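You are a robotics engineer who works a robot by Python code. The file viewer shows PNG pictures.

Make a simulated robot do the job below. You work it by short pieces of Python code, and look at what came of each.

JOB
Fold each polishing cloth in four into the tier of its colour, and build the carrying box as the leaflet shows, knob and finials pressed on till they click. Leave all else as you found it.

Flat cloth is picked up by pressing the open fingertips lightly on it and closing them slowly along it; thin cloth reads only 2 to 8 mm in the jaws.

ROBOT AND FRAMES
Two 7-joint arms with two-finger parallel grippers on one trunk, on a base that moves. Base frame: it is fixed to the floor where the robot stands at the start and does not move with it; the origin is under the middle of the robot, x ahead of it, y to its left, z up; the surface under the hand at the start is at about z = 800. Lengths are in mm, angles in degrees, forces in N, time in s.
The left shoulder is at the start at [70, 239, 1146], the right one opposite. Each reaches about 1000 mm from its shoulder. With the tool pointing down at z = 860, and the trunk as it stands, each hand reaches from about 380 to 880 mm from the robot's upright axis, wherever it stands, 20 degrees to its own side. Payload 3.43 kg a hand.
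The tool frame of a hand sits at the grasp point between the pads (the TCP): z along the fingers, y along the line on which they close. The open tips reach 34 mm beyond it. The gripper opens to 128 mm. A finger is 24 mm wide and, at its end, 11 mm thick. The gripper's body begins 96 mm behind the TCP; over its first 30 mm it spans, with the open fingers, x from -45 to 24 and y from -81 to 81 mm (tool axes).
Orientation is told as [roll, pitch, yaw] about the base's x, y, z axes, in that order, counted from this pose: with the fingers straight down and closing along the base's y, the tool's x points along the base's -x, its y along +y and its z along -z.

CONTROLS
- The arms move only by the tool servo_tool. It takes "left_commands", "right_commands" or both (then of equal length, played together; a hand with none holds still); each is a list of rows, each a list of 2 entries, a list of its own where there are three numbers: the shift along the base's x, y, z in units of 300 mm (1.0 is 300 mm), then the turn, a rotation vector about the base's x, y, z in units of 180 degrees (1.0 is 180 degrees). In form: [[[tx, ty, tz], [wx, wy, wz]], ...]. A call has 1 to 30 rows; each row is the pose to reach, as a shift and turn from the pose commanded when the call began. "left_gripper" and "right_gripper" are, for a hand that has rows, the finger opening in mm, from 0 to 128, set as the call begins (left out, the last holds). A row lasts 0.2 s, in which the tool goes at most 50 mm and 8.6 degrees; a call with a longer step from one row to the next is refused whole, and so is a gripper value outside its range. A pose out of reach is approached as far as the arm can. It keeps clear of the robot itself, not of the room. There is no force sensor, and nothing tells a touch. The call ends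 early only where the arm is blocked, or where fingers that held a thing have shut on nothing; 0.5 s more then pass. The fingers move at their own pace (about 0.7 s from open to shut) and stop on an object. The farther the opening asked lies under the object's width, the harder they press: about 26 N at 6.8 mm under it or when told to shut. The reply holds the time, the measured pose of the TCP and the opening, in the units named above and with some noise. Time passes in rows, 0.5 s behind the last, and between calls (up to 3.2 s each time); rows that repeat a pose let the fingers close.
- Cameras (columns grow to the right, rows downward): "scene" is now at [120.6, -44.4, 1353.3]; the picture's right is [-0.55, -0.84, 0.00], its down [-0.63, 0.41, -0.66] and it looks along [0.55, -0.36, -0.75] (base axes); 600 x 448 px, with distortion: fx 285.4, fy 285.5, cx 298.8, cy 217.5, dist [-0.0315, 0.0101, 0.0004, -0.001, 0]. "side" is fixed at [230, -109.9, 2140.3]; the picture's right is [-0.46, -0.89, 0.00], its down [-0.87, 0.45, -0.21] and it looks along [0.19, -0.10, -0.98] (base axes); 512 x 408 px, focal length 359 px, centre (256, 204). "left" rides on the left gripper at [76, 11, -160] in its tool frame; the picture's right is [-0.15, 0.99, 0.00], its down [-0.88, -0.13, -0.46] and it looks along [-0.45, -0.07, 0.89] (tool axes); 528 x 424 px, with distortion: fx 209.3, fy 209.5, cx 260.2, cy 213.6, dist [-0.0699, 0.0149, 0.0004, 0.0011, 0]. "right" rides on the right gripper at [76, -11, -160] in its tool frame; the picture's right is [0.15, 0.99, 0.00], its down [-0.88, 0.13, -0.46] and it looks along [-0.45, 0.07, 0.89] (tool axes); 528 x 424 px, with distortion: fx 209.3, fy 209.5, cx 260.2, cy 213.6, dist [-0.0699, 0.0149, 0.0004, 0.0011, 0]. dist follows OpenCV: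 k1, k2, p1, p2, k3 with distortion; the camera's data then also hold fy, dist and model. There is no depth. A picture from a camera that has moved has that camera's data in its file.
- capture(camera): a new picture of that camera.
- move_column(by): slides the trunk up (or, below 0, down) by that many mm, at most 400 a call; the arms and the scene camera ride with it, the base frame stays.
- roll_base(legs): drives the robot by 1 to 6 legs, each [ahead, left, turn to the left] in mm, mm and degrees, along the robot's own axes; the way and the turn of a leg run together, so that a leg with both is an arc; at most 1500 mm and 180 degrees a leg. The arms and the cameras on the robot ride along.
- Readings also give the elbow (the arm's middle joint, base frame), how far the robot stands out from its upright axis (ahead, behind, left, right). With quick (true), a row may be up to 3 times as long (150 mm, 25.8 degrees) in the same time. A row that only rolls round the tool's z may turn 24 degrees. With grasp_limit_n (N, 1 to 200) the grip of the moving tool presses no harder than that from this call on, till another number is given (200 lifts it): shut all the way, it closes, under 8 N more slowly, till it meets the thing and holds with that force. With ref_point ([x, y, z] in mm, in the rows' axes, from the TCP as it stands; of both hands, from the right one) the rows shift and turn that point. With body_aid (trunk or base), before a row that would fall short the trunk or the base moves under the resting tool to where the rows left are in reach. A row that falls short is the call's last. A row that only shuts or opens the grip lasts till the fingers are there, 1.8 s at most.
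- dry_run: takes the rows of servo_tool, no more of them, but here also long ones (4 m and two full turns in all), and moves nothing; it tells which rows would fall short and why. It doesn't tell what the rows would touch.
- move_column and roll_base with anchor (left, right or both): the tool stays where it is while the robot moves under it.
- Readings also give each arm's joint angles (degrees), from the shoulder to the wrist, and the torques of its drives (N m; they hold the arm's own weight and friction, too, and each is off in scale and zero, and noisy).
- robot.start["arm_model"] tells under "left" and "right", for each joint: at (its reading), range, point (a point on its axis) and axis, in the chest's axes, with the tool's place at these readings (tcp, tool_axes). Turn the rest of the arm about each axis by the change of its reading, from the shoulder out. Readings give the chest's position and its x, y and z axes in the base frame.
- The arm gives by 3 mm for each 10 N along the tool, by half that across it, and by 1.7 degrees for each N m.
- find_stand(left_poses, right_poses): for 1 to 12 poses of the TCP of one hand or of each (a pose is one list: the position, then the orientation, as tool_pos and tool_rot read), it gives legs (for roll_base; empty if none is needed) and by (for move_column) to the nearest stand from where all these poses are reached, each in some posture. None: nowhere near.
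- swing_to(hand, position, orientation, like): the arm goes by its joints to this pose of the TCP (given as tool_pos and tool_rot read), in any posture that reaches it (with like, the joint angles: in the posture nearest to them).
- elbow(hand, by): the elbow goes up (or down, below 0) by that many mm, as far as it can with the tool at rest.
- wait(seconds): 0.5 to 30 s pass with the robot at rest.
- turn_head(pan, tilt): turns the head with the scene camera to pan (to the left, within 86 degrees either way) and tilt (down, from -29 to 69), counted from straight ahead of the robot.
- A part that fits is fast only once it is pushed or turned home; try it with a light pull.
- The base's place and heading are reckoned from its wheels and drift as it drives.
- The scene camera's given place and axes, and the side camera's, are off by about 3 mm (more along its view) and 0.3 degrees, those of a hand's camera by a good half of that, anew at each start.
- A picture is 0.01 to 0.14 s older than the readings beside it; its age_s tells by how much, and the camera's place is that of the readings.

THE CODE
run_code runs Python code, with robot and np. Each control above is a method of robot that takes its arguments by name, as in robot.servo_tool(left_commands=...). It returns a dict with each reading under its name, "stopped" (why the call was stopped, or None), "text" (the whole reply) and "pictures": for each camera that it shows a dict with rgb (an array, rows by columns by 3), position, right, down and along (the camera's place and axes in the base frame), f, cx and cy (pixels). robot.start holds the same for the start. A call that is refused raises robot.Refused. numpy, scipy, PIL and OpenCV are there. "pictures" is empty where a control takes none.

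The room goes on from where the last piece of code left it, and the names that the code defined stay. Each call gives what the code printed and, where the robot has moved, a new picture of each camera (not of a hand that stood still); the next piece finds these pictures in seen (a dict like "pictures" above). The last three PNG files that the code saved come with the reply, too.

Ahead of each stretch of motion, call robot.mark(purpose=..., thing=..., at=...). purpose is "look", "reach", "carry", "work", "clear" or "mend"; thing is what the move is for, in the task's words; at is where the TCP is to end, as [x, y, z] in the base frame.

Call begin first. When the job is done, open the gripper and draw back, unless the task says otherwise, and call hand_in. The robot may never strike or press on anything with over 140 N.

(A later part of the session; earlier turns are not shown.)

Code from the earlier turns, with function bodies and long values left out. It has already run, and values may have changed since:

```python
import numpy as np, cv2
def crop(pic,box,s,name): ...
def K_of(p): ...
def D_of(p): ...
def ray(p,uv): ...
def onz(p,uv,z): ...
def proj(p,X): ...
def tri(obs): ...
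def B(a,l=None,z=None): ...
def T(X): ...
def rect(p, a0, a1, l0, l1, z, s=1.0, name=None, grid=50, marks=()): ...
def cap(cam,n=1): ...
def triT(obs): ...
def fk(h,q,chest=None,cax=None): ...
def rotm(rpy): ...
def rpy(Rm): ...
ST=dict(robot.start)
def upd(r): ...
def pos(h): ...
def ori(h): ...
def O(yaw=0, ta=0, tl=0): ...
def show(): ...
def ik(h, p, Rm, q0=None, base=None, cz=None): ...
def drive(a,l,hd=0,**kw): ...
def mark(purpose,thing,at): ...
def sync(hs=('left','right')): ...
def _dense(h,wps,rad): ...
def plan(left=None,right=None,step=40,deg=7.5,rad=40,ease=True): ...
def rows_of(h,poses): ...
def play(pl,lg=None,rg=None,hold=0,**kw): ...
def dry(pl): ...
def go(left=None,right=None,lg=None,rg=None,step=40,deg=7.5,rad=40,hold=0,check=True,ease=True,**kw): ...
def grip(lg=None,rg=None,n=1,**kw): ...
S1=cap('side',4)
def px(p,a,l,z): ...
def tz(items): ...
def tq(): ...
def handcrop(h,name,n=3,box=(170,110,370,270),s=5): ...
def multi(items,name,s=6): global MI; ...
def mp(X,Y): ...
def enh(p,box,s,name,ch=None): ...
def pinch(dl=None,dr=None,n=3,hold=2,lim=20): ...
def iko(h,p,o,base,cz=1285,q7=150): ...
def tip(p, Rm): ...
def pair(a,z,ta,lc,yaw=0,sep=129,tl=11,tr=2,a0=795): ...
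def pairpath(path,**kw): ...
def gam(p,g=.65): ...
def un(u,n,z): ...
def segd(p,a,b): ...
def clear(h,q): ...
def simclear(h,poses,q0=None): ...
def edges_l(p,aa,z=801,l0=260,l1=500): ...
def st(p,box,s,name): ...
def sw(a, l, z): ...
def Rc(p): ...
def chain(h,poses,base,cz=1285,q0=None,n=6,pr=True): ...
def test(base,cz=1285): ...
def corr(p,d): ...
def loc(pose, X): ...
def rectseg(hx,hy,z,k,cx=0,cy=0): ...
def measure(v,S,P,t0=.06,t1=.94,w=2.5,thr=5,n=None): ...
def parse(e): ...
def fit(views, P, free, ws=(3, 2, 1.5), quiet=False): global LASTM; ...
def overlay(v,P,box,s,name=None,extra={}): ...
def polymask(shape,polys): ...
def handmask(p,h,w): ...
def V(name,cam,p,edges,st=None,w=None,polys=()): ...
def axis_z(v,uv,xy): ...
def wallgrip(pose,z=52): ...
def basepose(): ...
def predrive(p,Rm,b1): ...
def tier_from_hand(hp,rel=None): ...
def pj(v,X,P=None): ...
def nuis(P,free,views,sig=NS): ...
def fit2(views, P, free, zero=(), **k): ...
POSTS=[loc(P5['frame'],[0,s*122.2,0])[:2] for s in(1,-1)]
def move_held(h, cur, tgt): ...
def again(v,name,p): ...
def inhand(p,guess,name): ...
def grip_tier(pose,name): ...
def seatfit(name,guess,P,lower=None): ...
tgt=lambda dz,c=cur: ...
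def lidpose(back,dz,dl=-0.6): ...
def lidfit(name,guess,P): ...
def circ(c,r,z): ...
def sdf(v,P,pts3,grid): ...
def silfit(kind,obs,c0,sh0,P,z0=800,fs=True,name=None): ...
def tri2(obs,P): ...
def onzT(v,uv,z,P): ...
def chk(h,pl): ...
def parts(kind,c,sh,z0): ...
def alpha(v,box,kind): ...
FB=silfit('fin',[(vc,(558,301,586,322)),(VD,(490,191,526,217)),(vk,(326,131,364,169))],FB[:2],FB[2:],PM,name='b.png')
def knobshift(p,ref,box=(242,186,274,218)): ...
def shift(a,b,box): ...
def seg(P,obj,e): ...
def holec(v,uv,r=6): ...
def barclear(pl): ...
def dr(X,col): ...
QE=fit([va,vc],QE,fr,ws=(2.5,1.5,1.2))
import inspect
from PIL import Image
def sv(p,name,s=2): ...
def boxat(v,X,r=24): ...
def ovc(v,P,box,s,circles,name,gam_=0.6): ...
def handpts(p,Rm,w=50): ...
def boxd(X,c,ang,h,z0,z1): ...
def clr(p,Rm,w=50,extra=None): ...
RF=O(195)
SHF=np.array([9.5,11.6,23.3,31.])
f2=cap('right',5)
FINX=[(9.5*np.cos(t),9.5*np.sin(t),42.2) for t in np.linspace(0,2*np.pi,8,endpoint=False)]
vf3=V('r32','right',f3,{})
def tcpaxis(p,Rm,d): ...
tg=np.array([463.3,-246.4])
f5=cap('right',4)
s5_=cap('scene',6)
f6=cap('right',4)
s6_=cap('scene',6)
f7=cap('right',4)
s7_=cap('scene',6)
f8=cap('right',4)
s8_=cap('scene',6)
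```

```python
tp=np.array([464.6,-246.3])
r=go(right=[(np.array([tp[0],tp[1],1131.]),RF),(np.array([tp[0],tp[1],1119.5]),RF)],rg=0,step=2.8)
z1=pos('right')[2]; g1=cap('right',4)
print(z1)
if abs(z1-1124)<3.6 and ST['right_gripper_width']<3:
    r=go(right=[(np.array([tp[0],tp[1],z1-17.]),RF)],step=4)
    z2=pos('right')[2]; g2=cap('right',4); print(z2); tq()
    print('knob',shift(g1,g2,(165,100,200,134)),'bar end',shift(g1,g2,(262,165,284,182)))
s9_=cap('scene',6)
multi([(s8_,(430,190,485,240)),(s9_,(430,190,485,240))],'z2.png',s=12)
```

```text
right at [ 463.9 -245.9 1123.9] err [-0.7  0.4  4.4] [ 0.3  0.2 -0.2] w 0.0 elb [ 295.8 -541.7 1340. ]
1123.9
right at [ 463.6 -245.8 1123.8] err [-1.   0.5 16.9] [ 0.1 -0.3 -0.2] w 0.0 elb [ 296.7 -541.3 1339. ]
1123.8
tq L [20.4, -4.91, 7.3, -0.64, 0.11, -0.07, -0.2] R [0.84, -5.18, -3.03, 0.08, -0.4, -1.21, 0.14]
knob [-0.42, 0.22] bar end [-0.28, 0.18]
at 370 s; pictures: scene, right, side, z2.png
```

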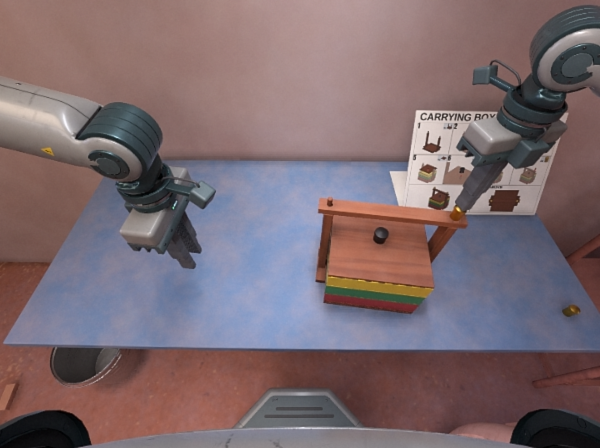

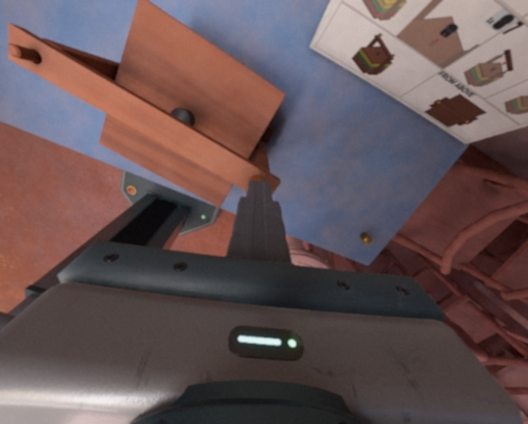

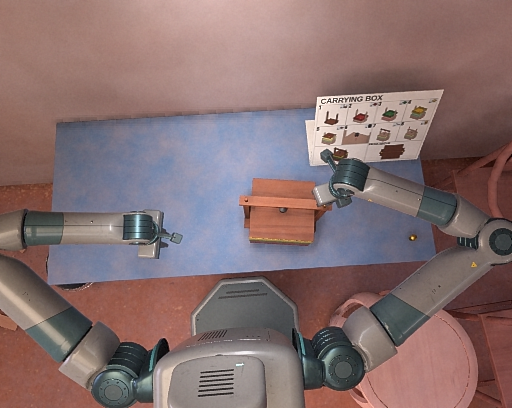

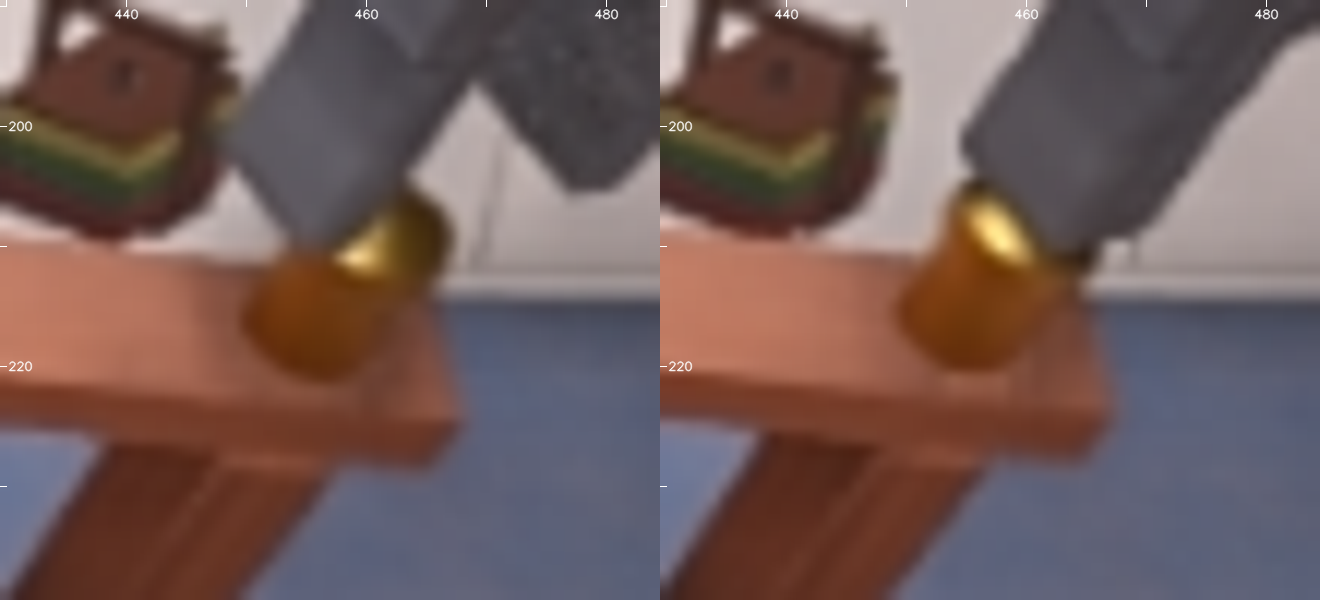

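```python
vf8=V('r33','right',f8,{})
res=silfit('fin',[(vf8,(356,226,378,248)),(vf3,(355,226,377,248))],FB[:2],SHF,QE,800,False,'z1.png'); print(res)
wp=[(np.array([tp[0],tp[1],1140.]),RF),(np.array([440,-330,1135.]),RF),(np.array([361,-606,960.]),RF),(np.array([361,-606,880.]),RF)]
pl=plan(right=wp,step=45,rad=50)
print([round(clr(p_,R_,46)) for p_,R_ in pl['right']])
print(dry(pl))
q_=np.array(ST['right_joint angles'],float)
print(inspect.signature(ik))
```

```text
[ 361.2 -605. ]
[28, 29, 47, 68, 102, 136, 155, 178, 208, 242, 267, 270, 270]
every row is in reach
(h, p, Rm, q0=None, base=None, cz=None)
at 370 s; pictures: scene, side, z1.png
```

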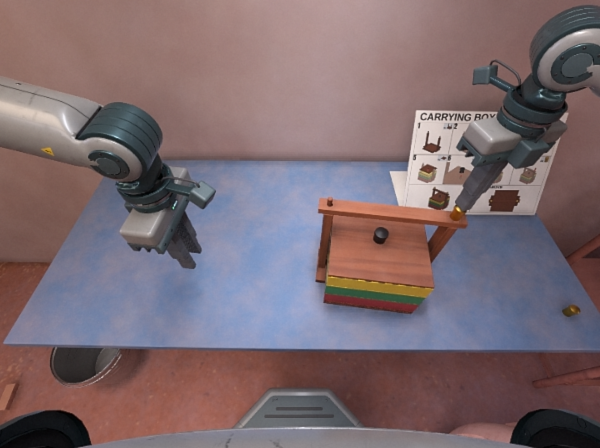

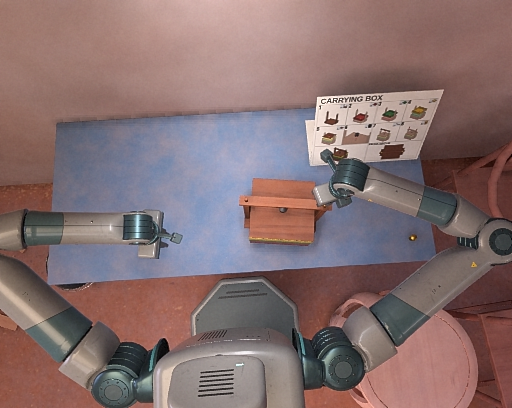

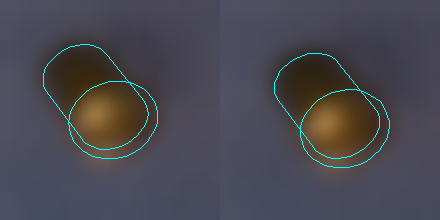

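```python
mark('clear','draw back from the first finial',[tp[0],tp[1],1134])
r=go(right=[(np.array([tp[0],tp[1],1134.]),RF)],step=20)
mark('reach','second finial',[361.3,-606,841.5])
wp=[(np.array([455,-280,1142.]),RF),(np.array([425,-380,1110.]),RF),(np.array([361.3,-606,950.]),RF),(np.array([361.3,-606,880.]),RF)]
pl=plan(right=wp,step=45,rad=50)
print([round(clr(p_,R_,46)) for p_,R_ in pl['right']])
r=play(pl,rg=46); show()
h1=cap('right',5); vh1=V('r34','right',h1,{})
res=silfit('fin',[(vh1,(242,164,275,202))],np.array([361.2,-605.]),SHF,QE,800,False,'z1.png'); print(res)
```

```text
right at [ 463.9 -244.9 1134.7] err [-0.7  1.4  0.7] [ 0.2  0.1 -0.2] w 0.0 elb [ 297.2 -540.  1343. ]
[30, 36, 59, 93, 129, 151, 172, 200, 233, 265, 270, 270]
right at [ 361.  -604.7  880.6] err [-0.3  1.3  0.6] [ 0.2  0.1 -0.2] w 45.5 elb [  56.  -610.3 1270. ]
left pos [ 399.8  259.1 1050. ] rpy [-0.3  0.1 82.2] w 21.8 elb [ 373.3  581.  1396. ] q [ 113.4   45.4 -117.6  141.3  -88.3   70.7   -5.7]
right pos [ 361.  -604.7  880.6] rpy [  -0.2    0.  -165.2] w 45.5 elb [  56.  -610.3 1270. ] q [  86.5   95.3 -113.3  101.8  -95.4   63.6   -7.4]
base [ 0.1 61.8] -0.09999999999999787 chest [   2.7   56.7 1282.2] t 374.8 stopped None
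[ 360.2 -605.8]
at 375 s; pictures: scene, right, side, z1.png
```

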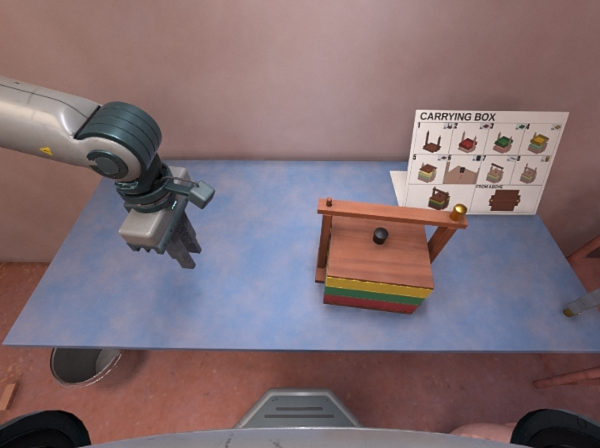

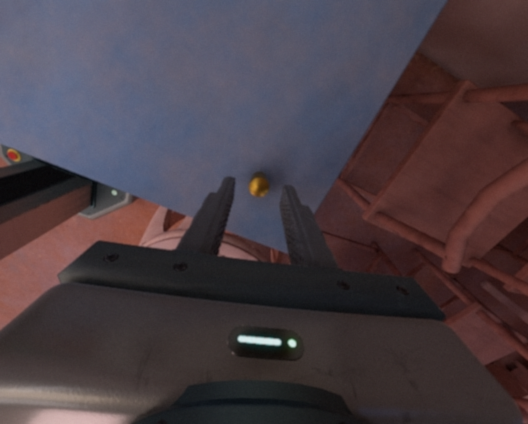

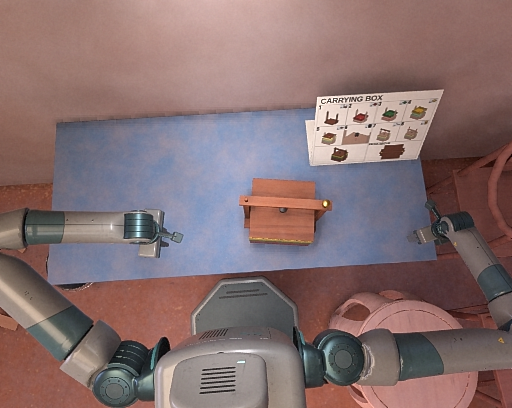

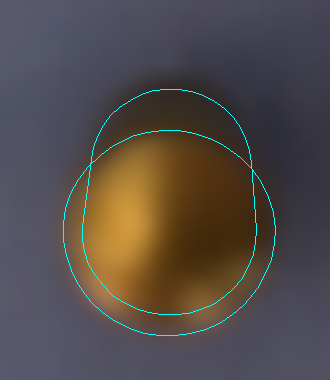

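```python
r=go(right=[(np.array([360.4,-607.1,841.5]),RF)],step=16)
r=grip(rg=0,n=1)
GB=(pos('right').copy(),ori('right').copy())
h2=cap('right',5); vh2=V('r35','right',h2,{})
multi([(f2,(225,165,292,225)),(h2,(225,165,292,225))],'z1.png',s=10)
print(shift(f2,h2,(248,186,268,212)))
```

```text
right at [ 360.2 -605.9  842.1] err [-0.2  1.2  0.6] [ 0.2  0.1 -0.2] w 45.5 elb [  75.7 -610.3 1267. ]
right at [ 360.2 -605.8  841.8] err [-0.2  1.3  0.3] [ 0.3  0.2 -0.2] w 22.5 elb [  75.7 -610.3 1267. ]
[-0.32, -0.48]
at 377 s; pictures: scene, right, side, z1.png
```

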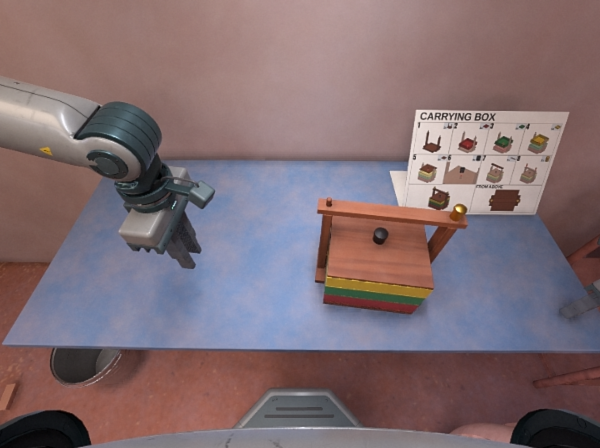

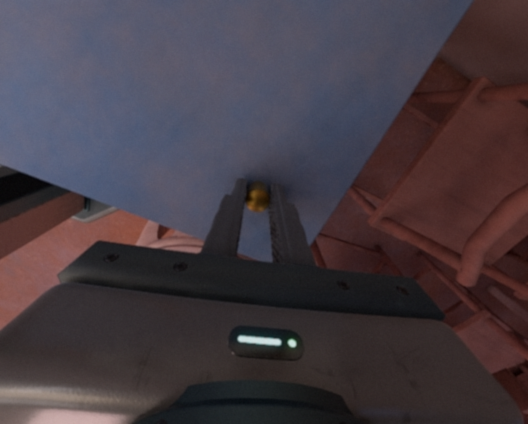

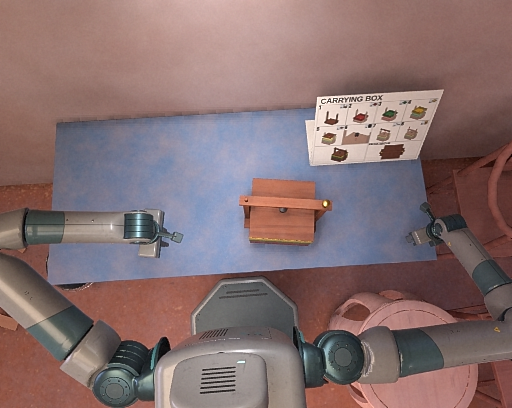

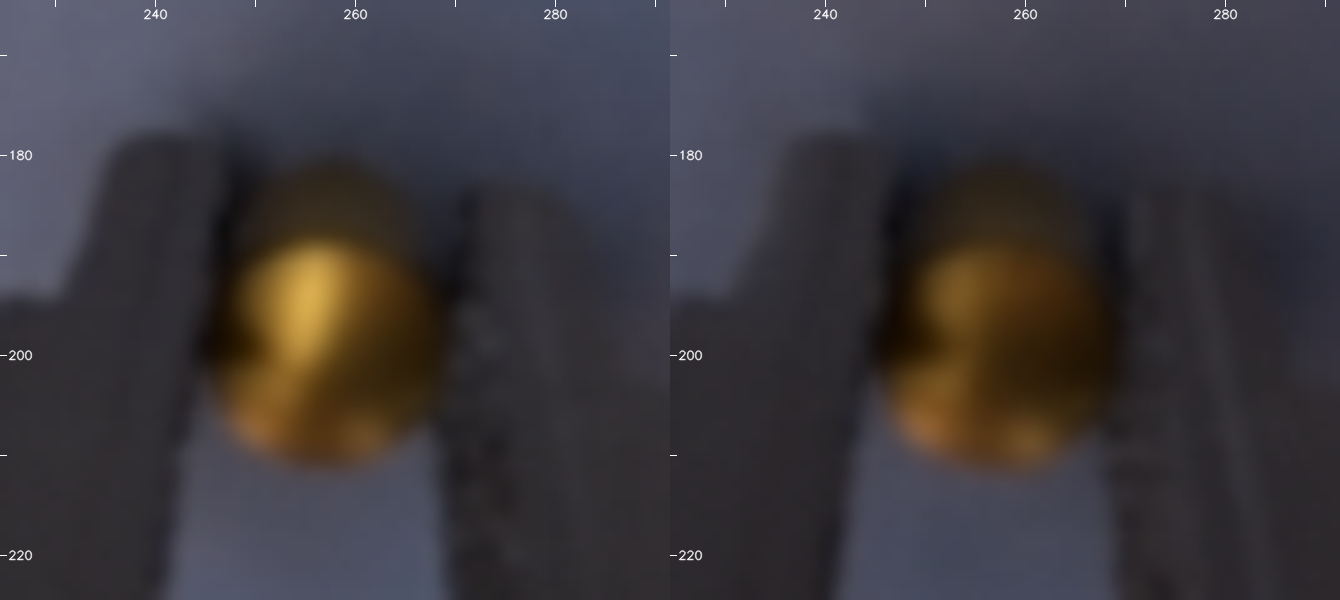

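```python
tg2=np.array([496.7,-4.4])
wp=[(np.array([360.4,-607.1,900.]),RF),(np.array([380,-420,1120.]),RF),(np.array([420,-250,1160.]),RF),(np.array([485,-50,1150.]),RF),(np.array([tg2[0],tg2[1],1128.]),RF)]
pl=plan(right=wp,step=45,rad=60)
def clr2(p,Rm,w,extra):
    X=np.vstack([handpts(np.array(p,float),Rm,w),np.array(p,float)+np.array(extra,float)@Rm.T])
    return min(clr(p,Rm,w,extra),boxd(X,POSTS[1],0,(12,12),1050,1090))
cl_=[round(clr2(p_,R_,23,FINX)) for p_,R_ in pl['right']]; print(cl_)
d_=dry(pl); print(d_)
assert min(cl_)>8 and 'every row' in str(d_)
mark('carry','second finial to the left post',[tg2[0],tg2[1],1099])
r=play(pl); show()
h3=cap('right',6); vh3=V('r36','right',h3,{}); t3_=cap('scene',6)
T3=pos('right'); cb=tcpaxis(T3,ori('right'),41.8); ch_=tcpaxis(T3,ori('right'),41.8-23.3); print(cb)
i1=ovc(vh3,QE,(236,166,280,216),16,[(POSTS[0],5.75,1056.3,(0,255,255)),(cb,9.5,cb[2],(0,255,0)),(ch_,11.6,ch_[2],(255,255,0))],'z1.png',0.6)
multi([(t3_,(305,165,360,225))],'z2.png',s=12)
```

```text
[272, 263, 236, 210, 188, 171, 160, 152, 119, 85, 53, 35, 30, 43, 55, 53, 50, 21, 12]
every row is in reach
right at [ 496.9   -1.7 1128.5] err [0.2 2.7 0.5] [ 0.2  0.1 -0.2] w 22.5 elb [ 456.9 -339.5 1375. ]
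left pos [ 400.   260.9 1049.6] rpy [-0.4  0.2 82.2] w 21.8 elb [ 372.4  580.6 1396. ] q [ 113.5   45.4 -117.6  141.6  -88.3   70.7   -5.4]
right pos [ 496.9   -1.7 1128.5] rpy [  -0.2   -0.1 -165.2] w 22.5 elb [ 456.9 -339.5 1375. ] q [103.7  25.7 -92.9 116.  -77.7  87.2  74.6]
base [ 0.1 61.8] -0.09999999999999787 chest [   4.6   59.2 1281.7] t 381.6 stopped None
[ 496.7   -1.6 1086.7]
at 382 s; pictures: scene, right, side, z1.png, z2.png
```

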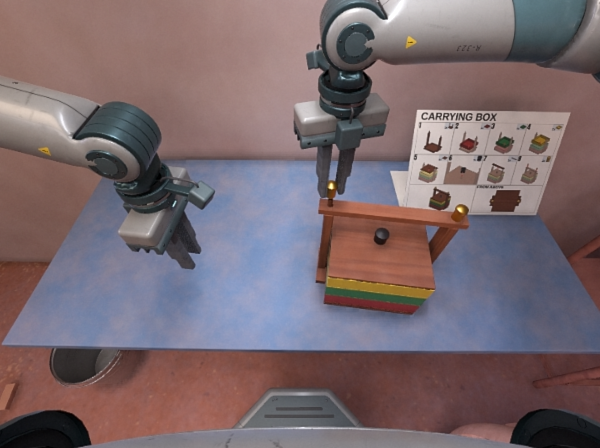

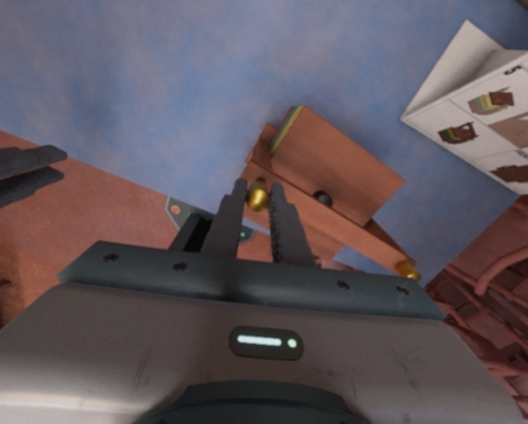

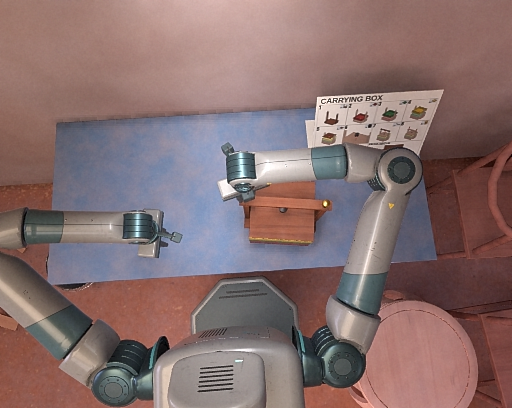

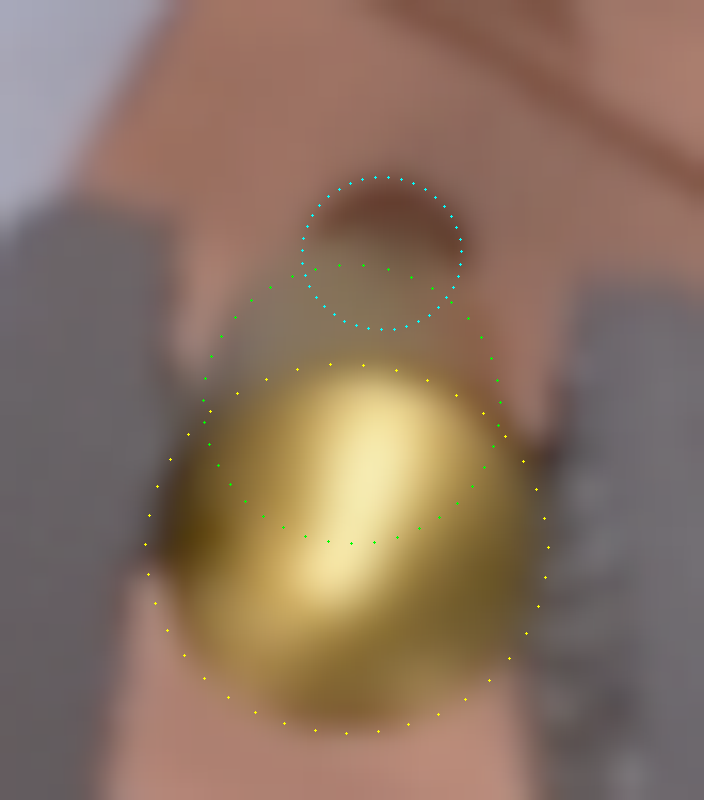

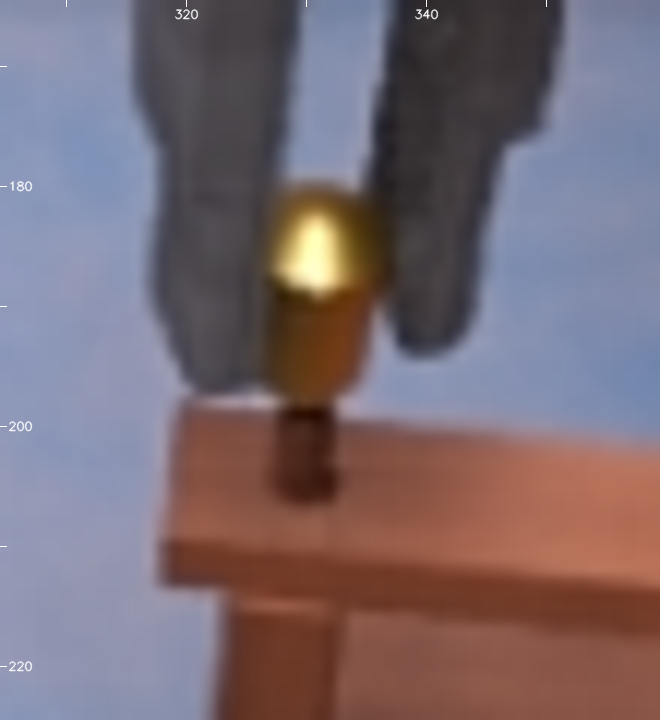

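```python
tg2=np.array([496.6,-5.6])
mark('work','press the second finial onto the left dowel',[tg2[0],tg2[1],1099])
r=go(right=[(np.array([tg2[0],tg2[1],1119.]),RF)],step=4.5)
e=np.array([496.7,-3.3])-pos('right')[:2]; print(e)
if np.abs(e).max()<2:
    tg2=tg2+e
    r=go(right=[(np.array([tg2[0],tg2[1],1116.5]),RF),(np.array([tg2[0],tg2[1],1110.3]),RF)],step=3.5)
    tq()
h4=cap('right',4); t4_=cap('scene',6)
multi([(h3,(225,160,292,225)),(h4,(225,160,292,225))],'z1.png',s=10)
multi([(t4_,(305,175,360,225))],'z2.png',s=12)
```

```text
right at [ 496.4   -4.2 1119.2] err [-0.2  1.4  0.2] [ 0.2  0.1 -0.2] w 22.5 elb [ 456.8 -341.7 1369. ]
[0.3 0.9]
right at [ 496.5   -3.3 1110.5] err [-0.4  1.3  0.2] [ 0.2  0.1 -0.2] w 22.5 elb [ 458.6 -340.9 1363.9]
tq L [20.86, -4.51, 7.29, -0.35, 0.05, -0.06, -0.15] R [20.32, -0.32, 9.42, -1.81, 0.4, 0.01, 0.07]
at 385 s; pictures: scene, right, side, z1.png, z2.png
```

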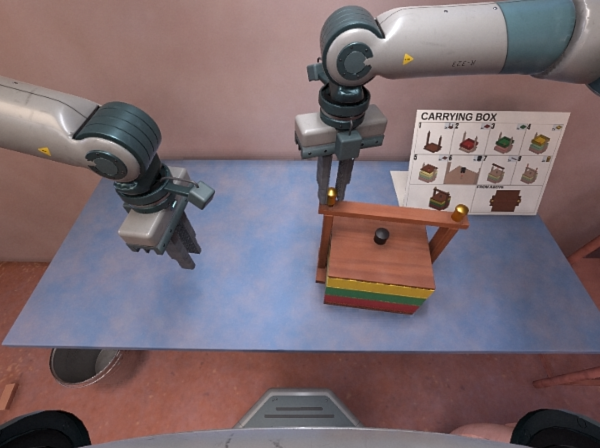

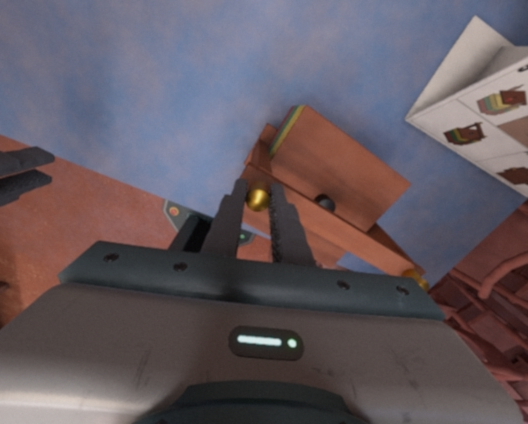

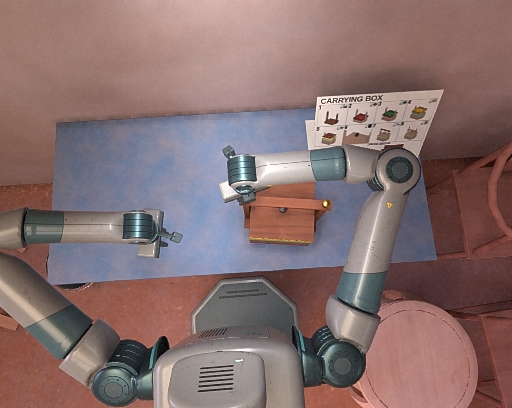

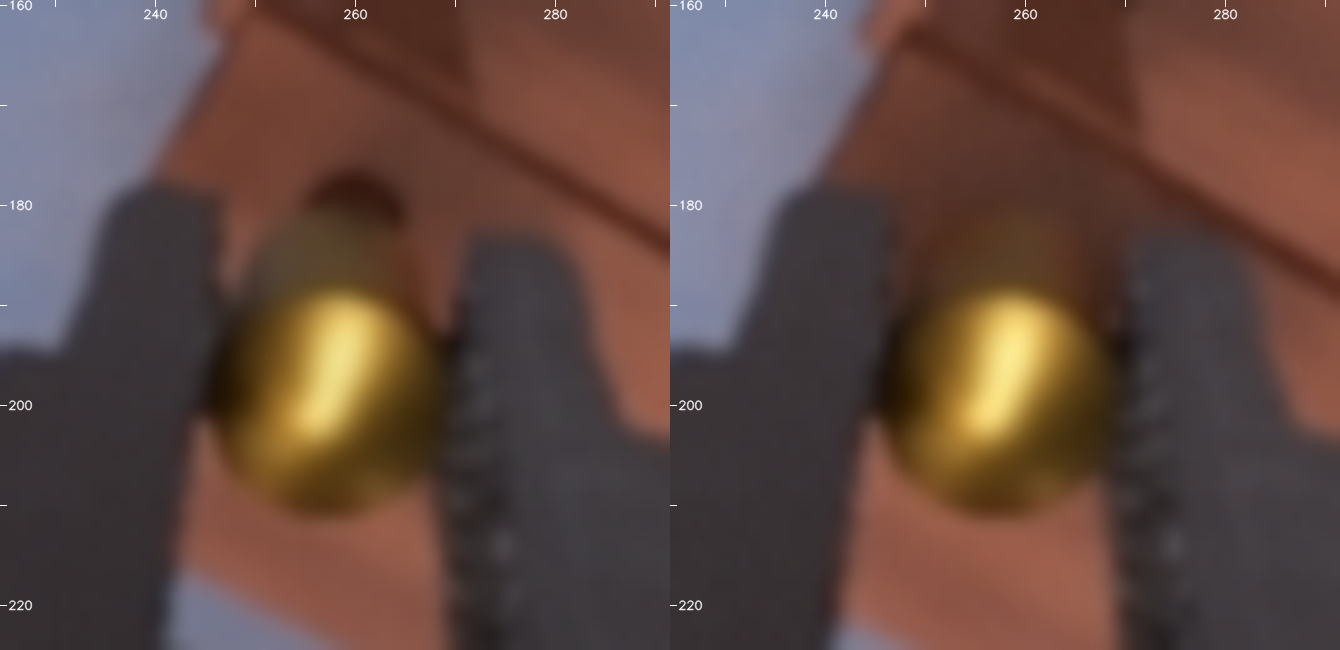

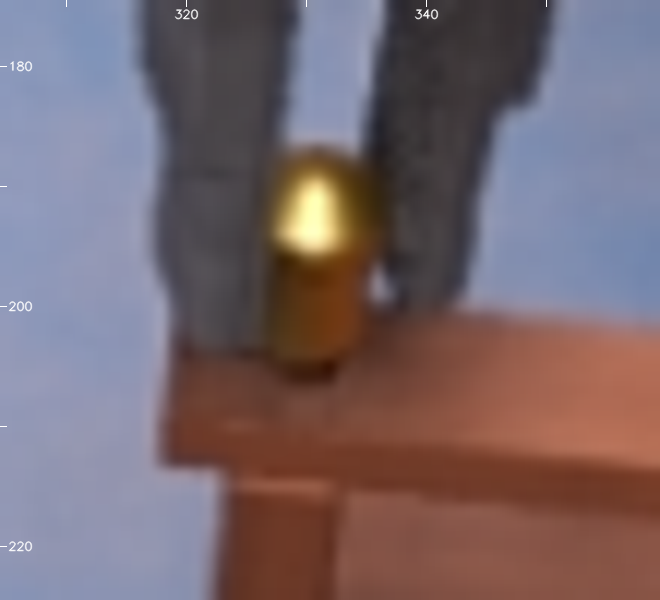

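```python
r=go(right=[(np.array([tg2[0],tg2[1],1090.5]),RF)],step=3.5)
zA=pos('right')[2]; h5=cap('right',4); tq()
print('slip px',shift(h4,h5,(248,186,268,212)))
mark('work','light pull on the second finial',[tg2[0],tg2[1],zA+2.6])
r=go(right=[(np.array([tg2[0],tg2[1],zA+2.6]),RF)],step=4)
h6=cap('right',4); t6_=cap('scene',6); tq()
print('head',shift(h5,h6,(248,186,268,212)),'knob',shift(h5,h6,(312,192,340,218)))
multi([(h5,(225,160,292,225)),(h6,(225,160,292,225))],'z1.png',s=10)
multi([(t6_,(305,175,360,225))],'z2.png',s=12)
```

```text
right at [ 496.8   -3.4 1099.3] err [-0.1  1.3  8.8] [ 0.2 -0.1 -0.3] w 22.5 elb [ 459.9 -341.4 1356. ]
tq L [20.2, -5.11, 7.15, -0.46, 0.02, -0.1, -0.2] R [13.23, -1.41, 3.01, -0.17, 0.38, -0.1, 0.04]
slip px [0.06, 0.07]
right at [ 496.9   -3.4 1099.3] err [ 0.   1.3 -2.6] [ 0.2  0.1 -0.3] w 22.5 elb [ 459.9 -341.4 1356. ]
tq L [21.24, -4.07, 7.51, -0.02, 0.12, 0.0, -0.1] R [23.12, 0.48, 11.39, -1.63, 0.36, 0.35, 0.12]
head [-0.03, 0.04] knob [-0.09, -0.19]
at 387 s; pictures: scene, right, side, z1.png, z2.png
```

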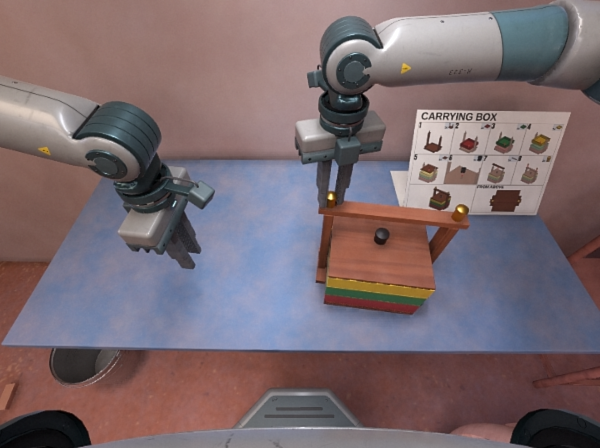

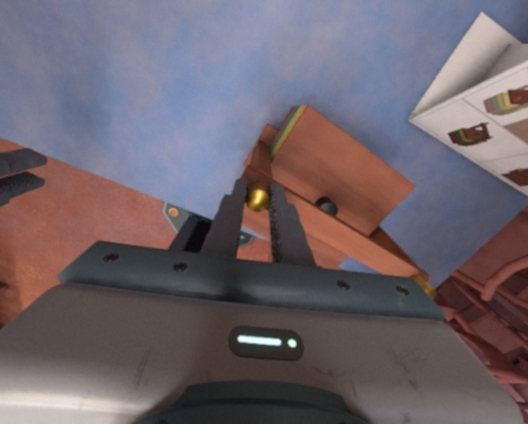

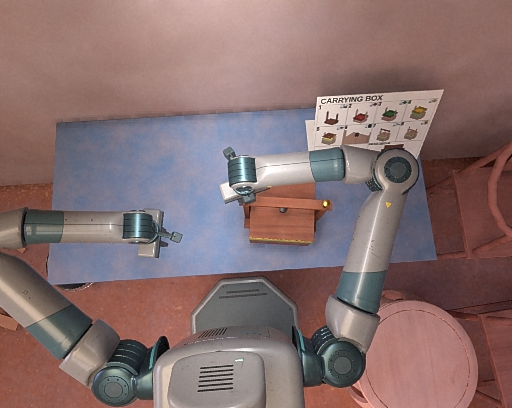

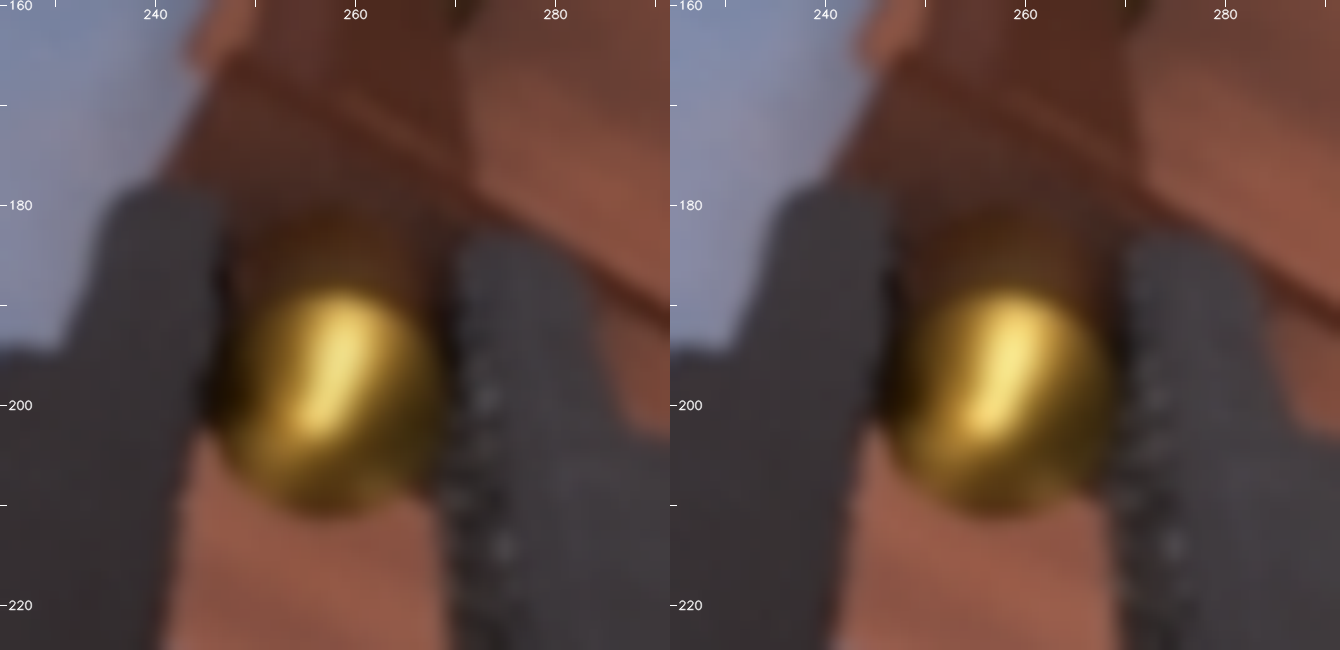

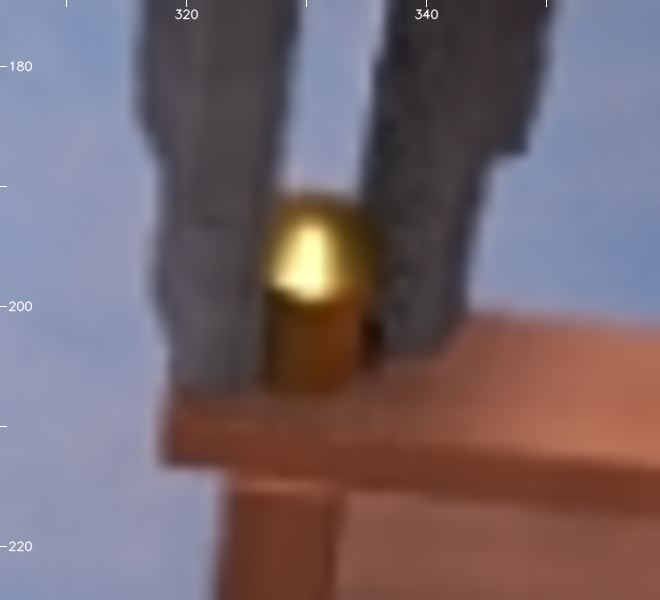

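```python
end=np.array([380,-330,1190.])
mark('clear','let go of the second finial and draw back',end.tolist())
wp=[(np.array([tg2[0],tg2[1],1101.]),RF),(np.array([tg2[0],tg2[1],1135.]),RF)]
r=go(right=wp,rg=50,step=12)
wp=[(np.array([480,-40,1175.]),RF),(end,RF)]
pl=plan(right=wp,step=45,rad=50)
print([round(clr2(p_,R_,50,[(0,0,35)])) for p_,R_ in pl['right']])
r=play(pl); show()
e1=cap('scene',8); e2=cap('side',4); e3=cap('right',4)
multi([(e1,(300,175,485,325))],'z1.png',s=6)
sv(e2,'z2.png'); sv(e3,'z3.png')
```

```text
right at [ 496.4   -3.6 1135.1] err [-0.5  1.1  0.1] [ 0.2  0.1 -0.3] w 50.5 elb [ 454.5 -341.6 1381. ]
[42, 66, 83, 87, 68, 59, 64, 79, 92, 101]
right at [ 379.5 -329.1 1190.5] err [-0.5  0.9  0.5] [ 0.2  0.1 -0.3] w 50.5 elb [ 185.5 -591.5 1333. ]
left pos [ 400.   259.5 1049.9] rpy [-0.3  0.1 82.2] w 21.8 elb [ 373.7  580.1 1396. ] q [ 113.4   45.3 -117.6  141.4  -88.3   70.7   -5.6]
right pos [ 379.5 -329.1 1190.5] rpy [  -0.2   -0.1 -165.3] w 50.5 elb [ 185.5 -591.5 1333. ] q [112.   76.8 -86.2 133.6 -68.4 104.3  44.7]
base [ 0.1 61.8] -0.09999999999999787 chest [   3.4   57.6 1282.2] t 391.8 stopped None
at 392 s; pictures: scene, right, side, z1.png, z2.png, z3.png
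```

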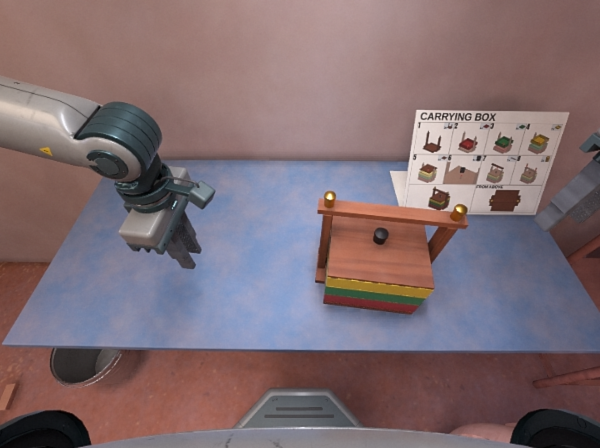

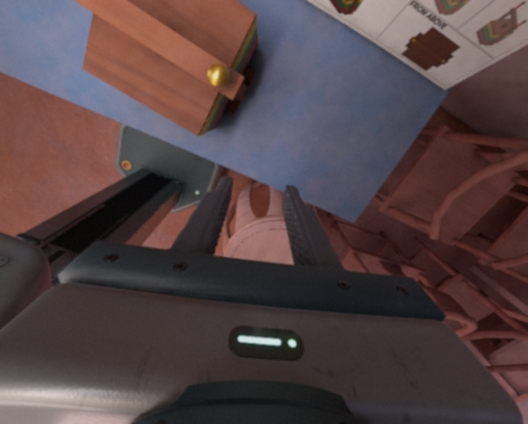

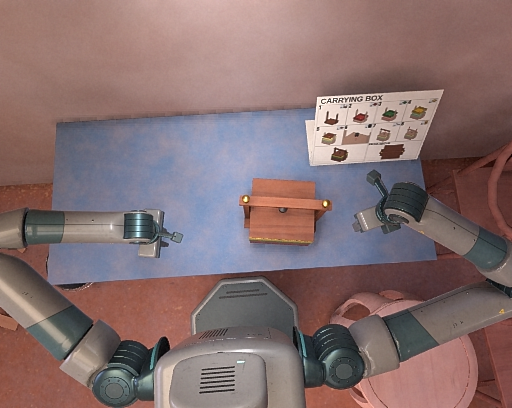

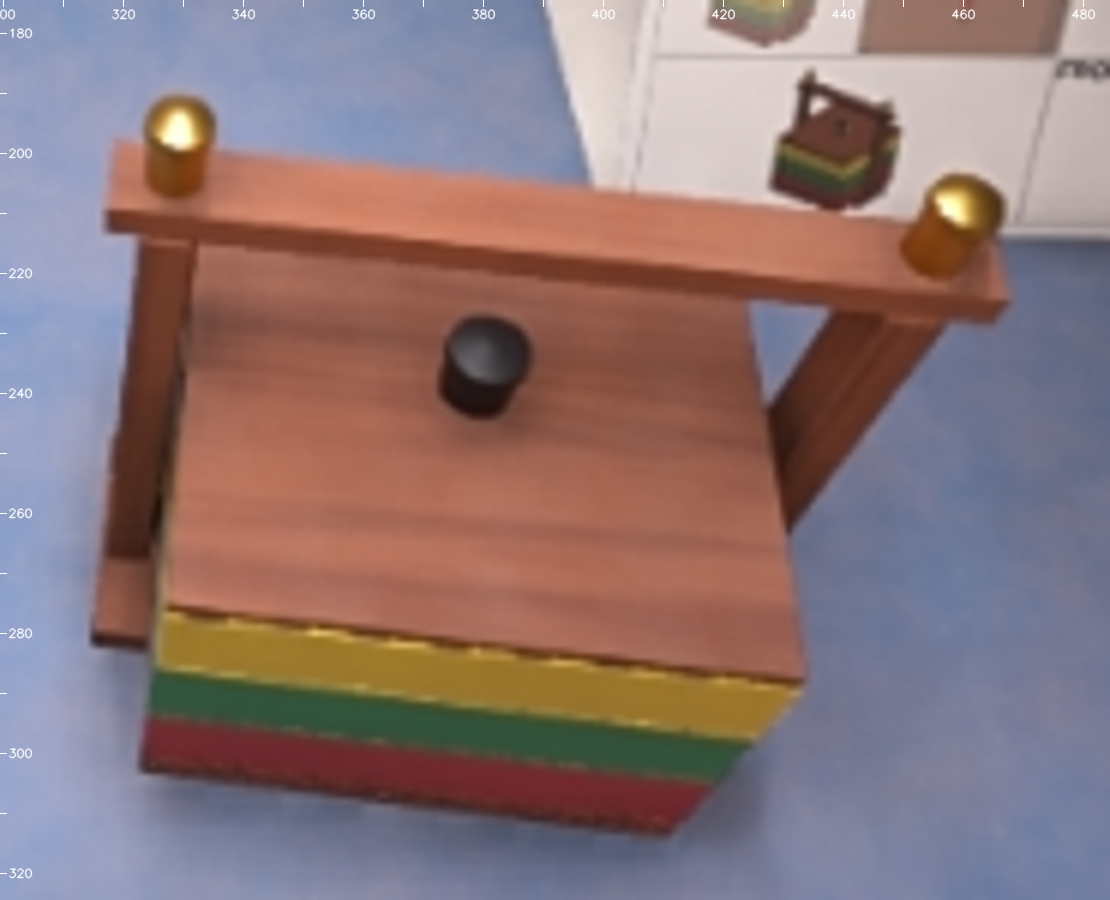

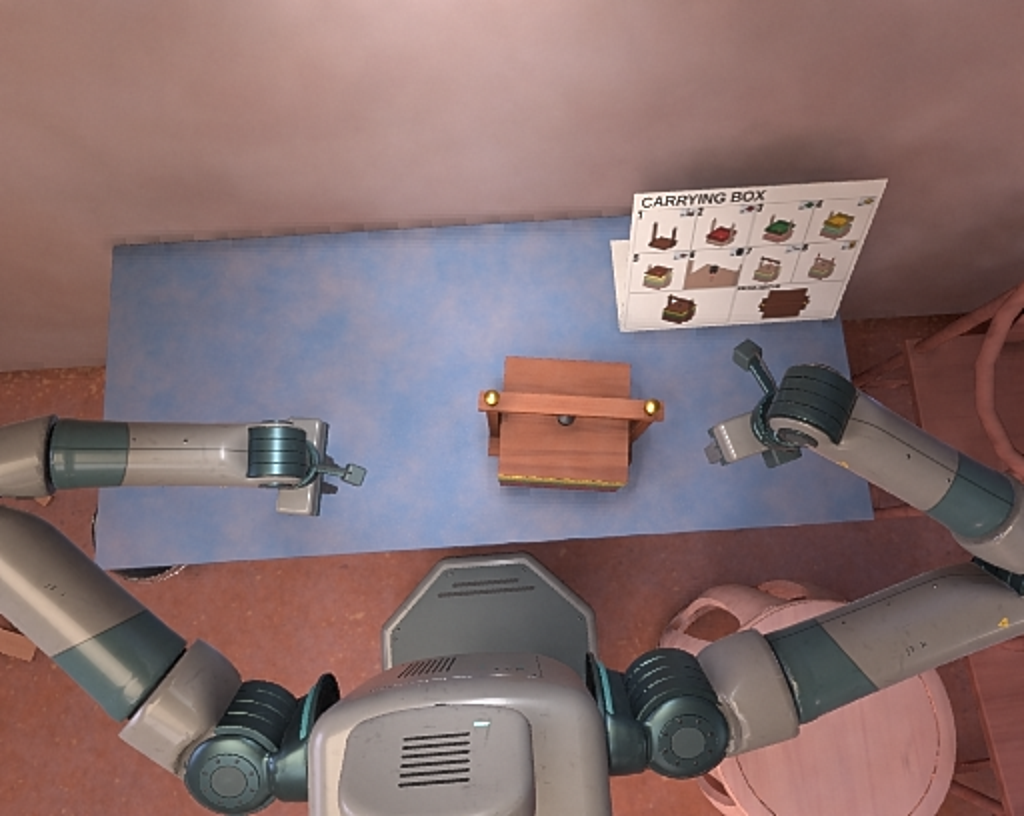

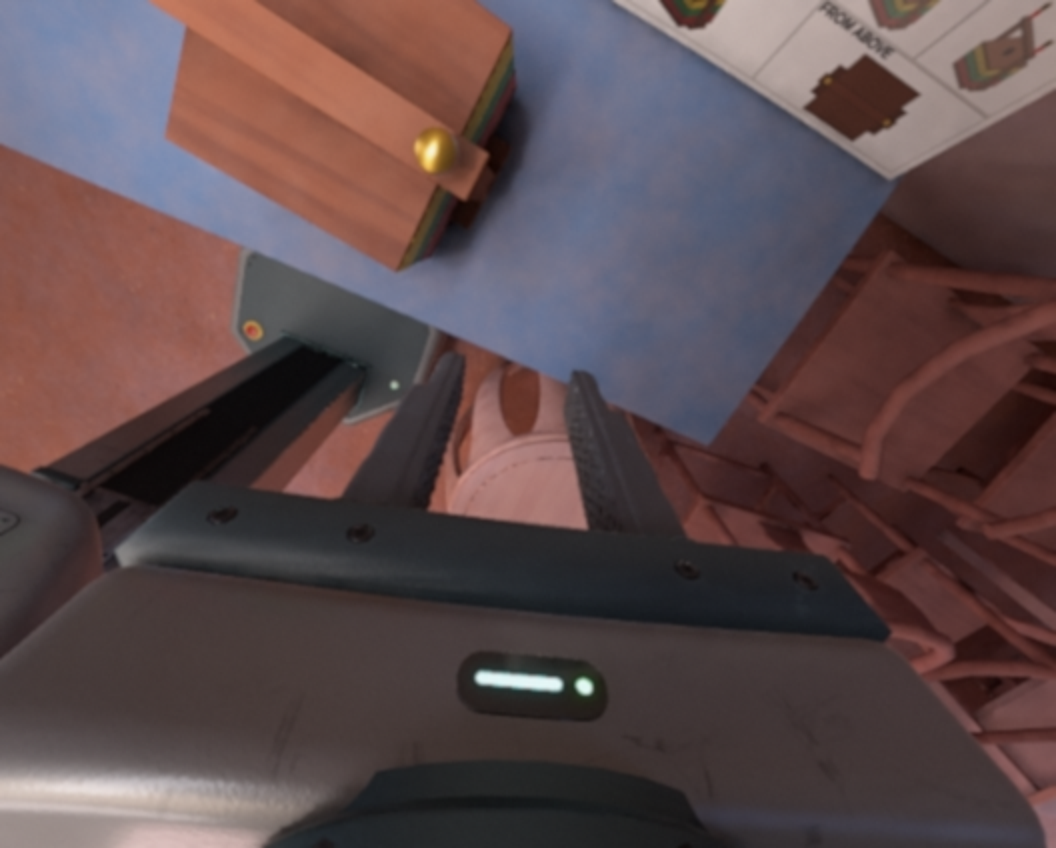

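```python
a=np.clip(S1['rgb'],0,255).astype(np.uint8); b=np.clip(e2['rgb'],0,255).astype(np.uint8)
try: a=np.clip(robot.start['pictures']['side']['rgb'],0,255).astype(np.uint8)
except Exception as ex: print(ex)
Image.fromarray(np.hstack([a,b])).resize((1792,714),Image.BICUBIC).save('z1.png')
```

```text
at 392 s; pictures: z1.png
```

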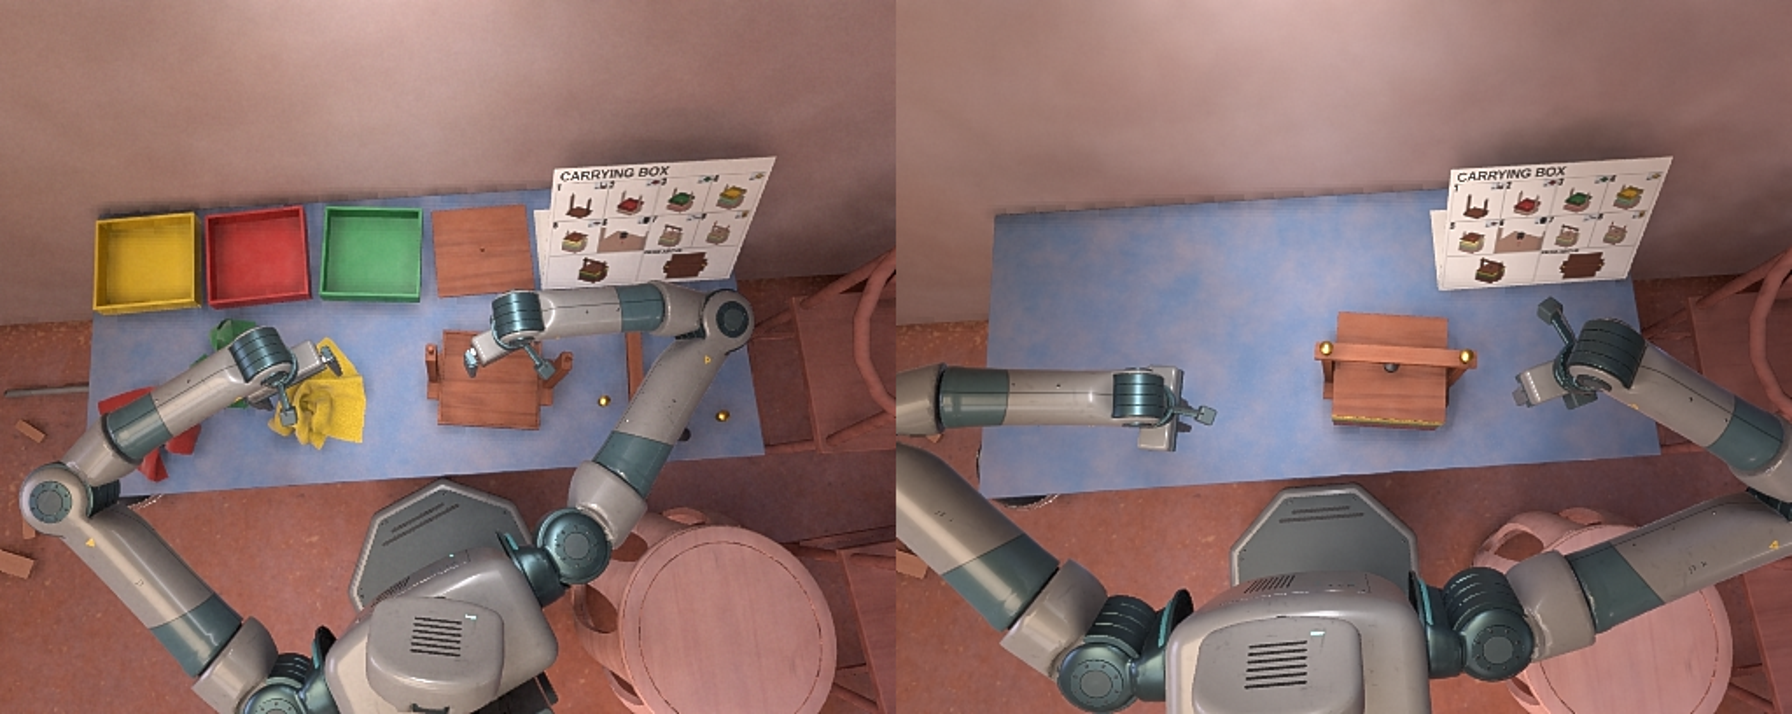

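Request:
hand_in()

```text
Handed in.
```

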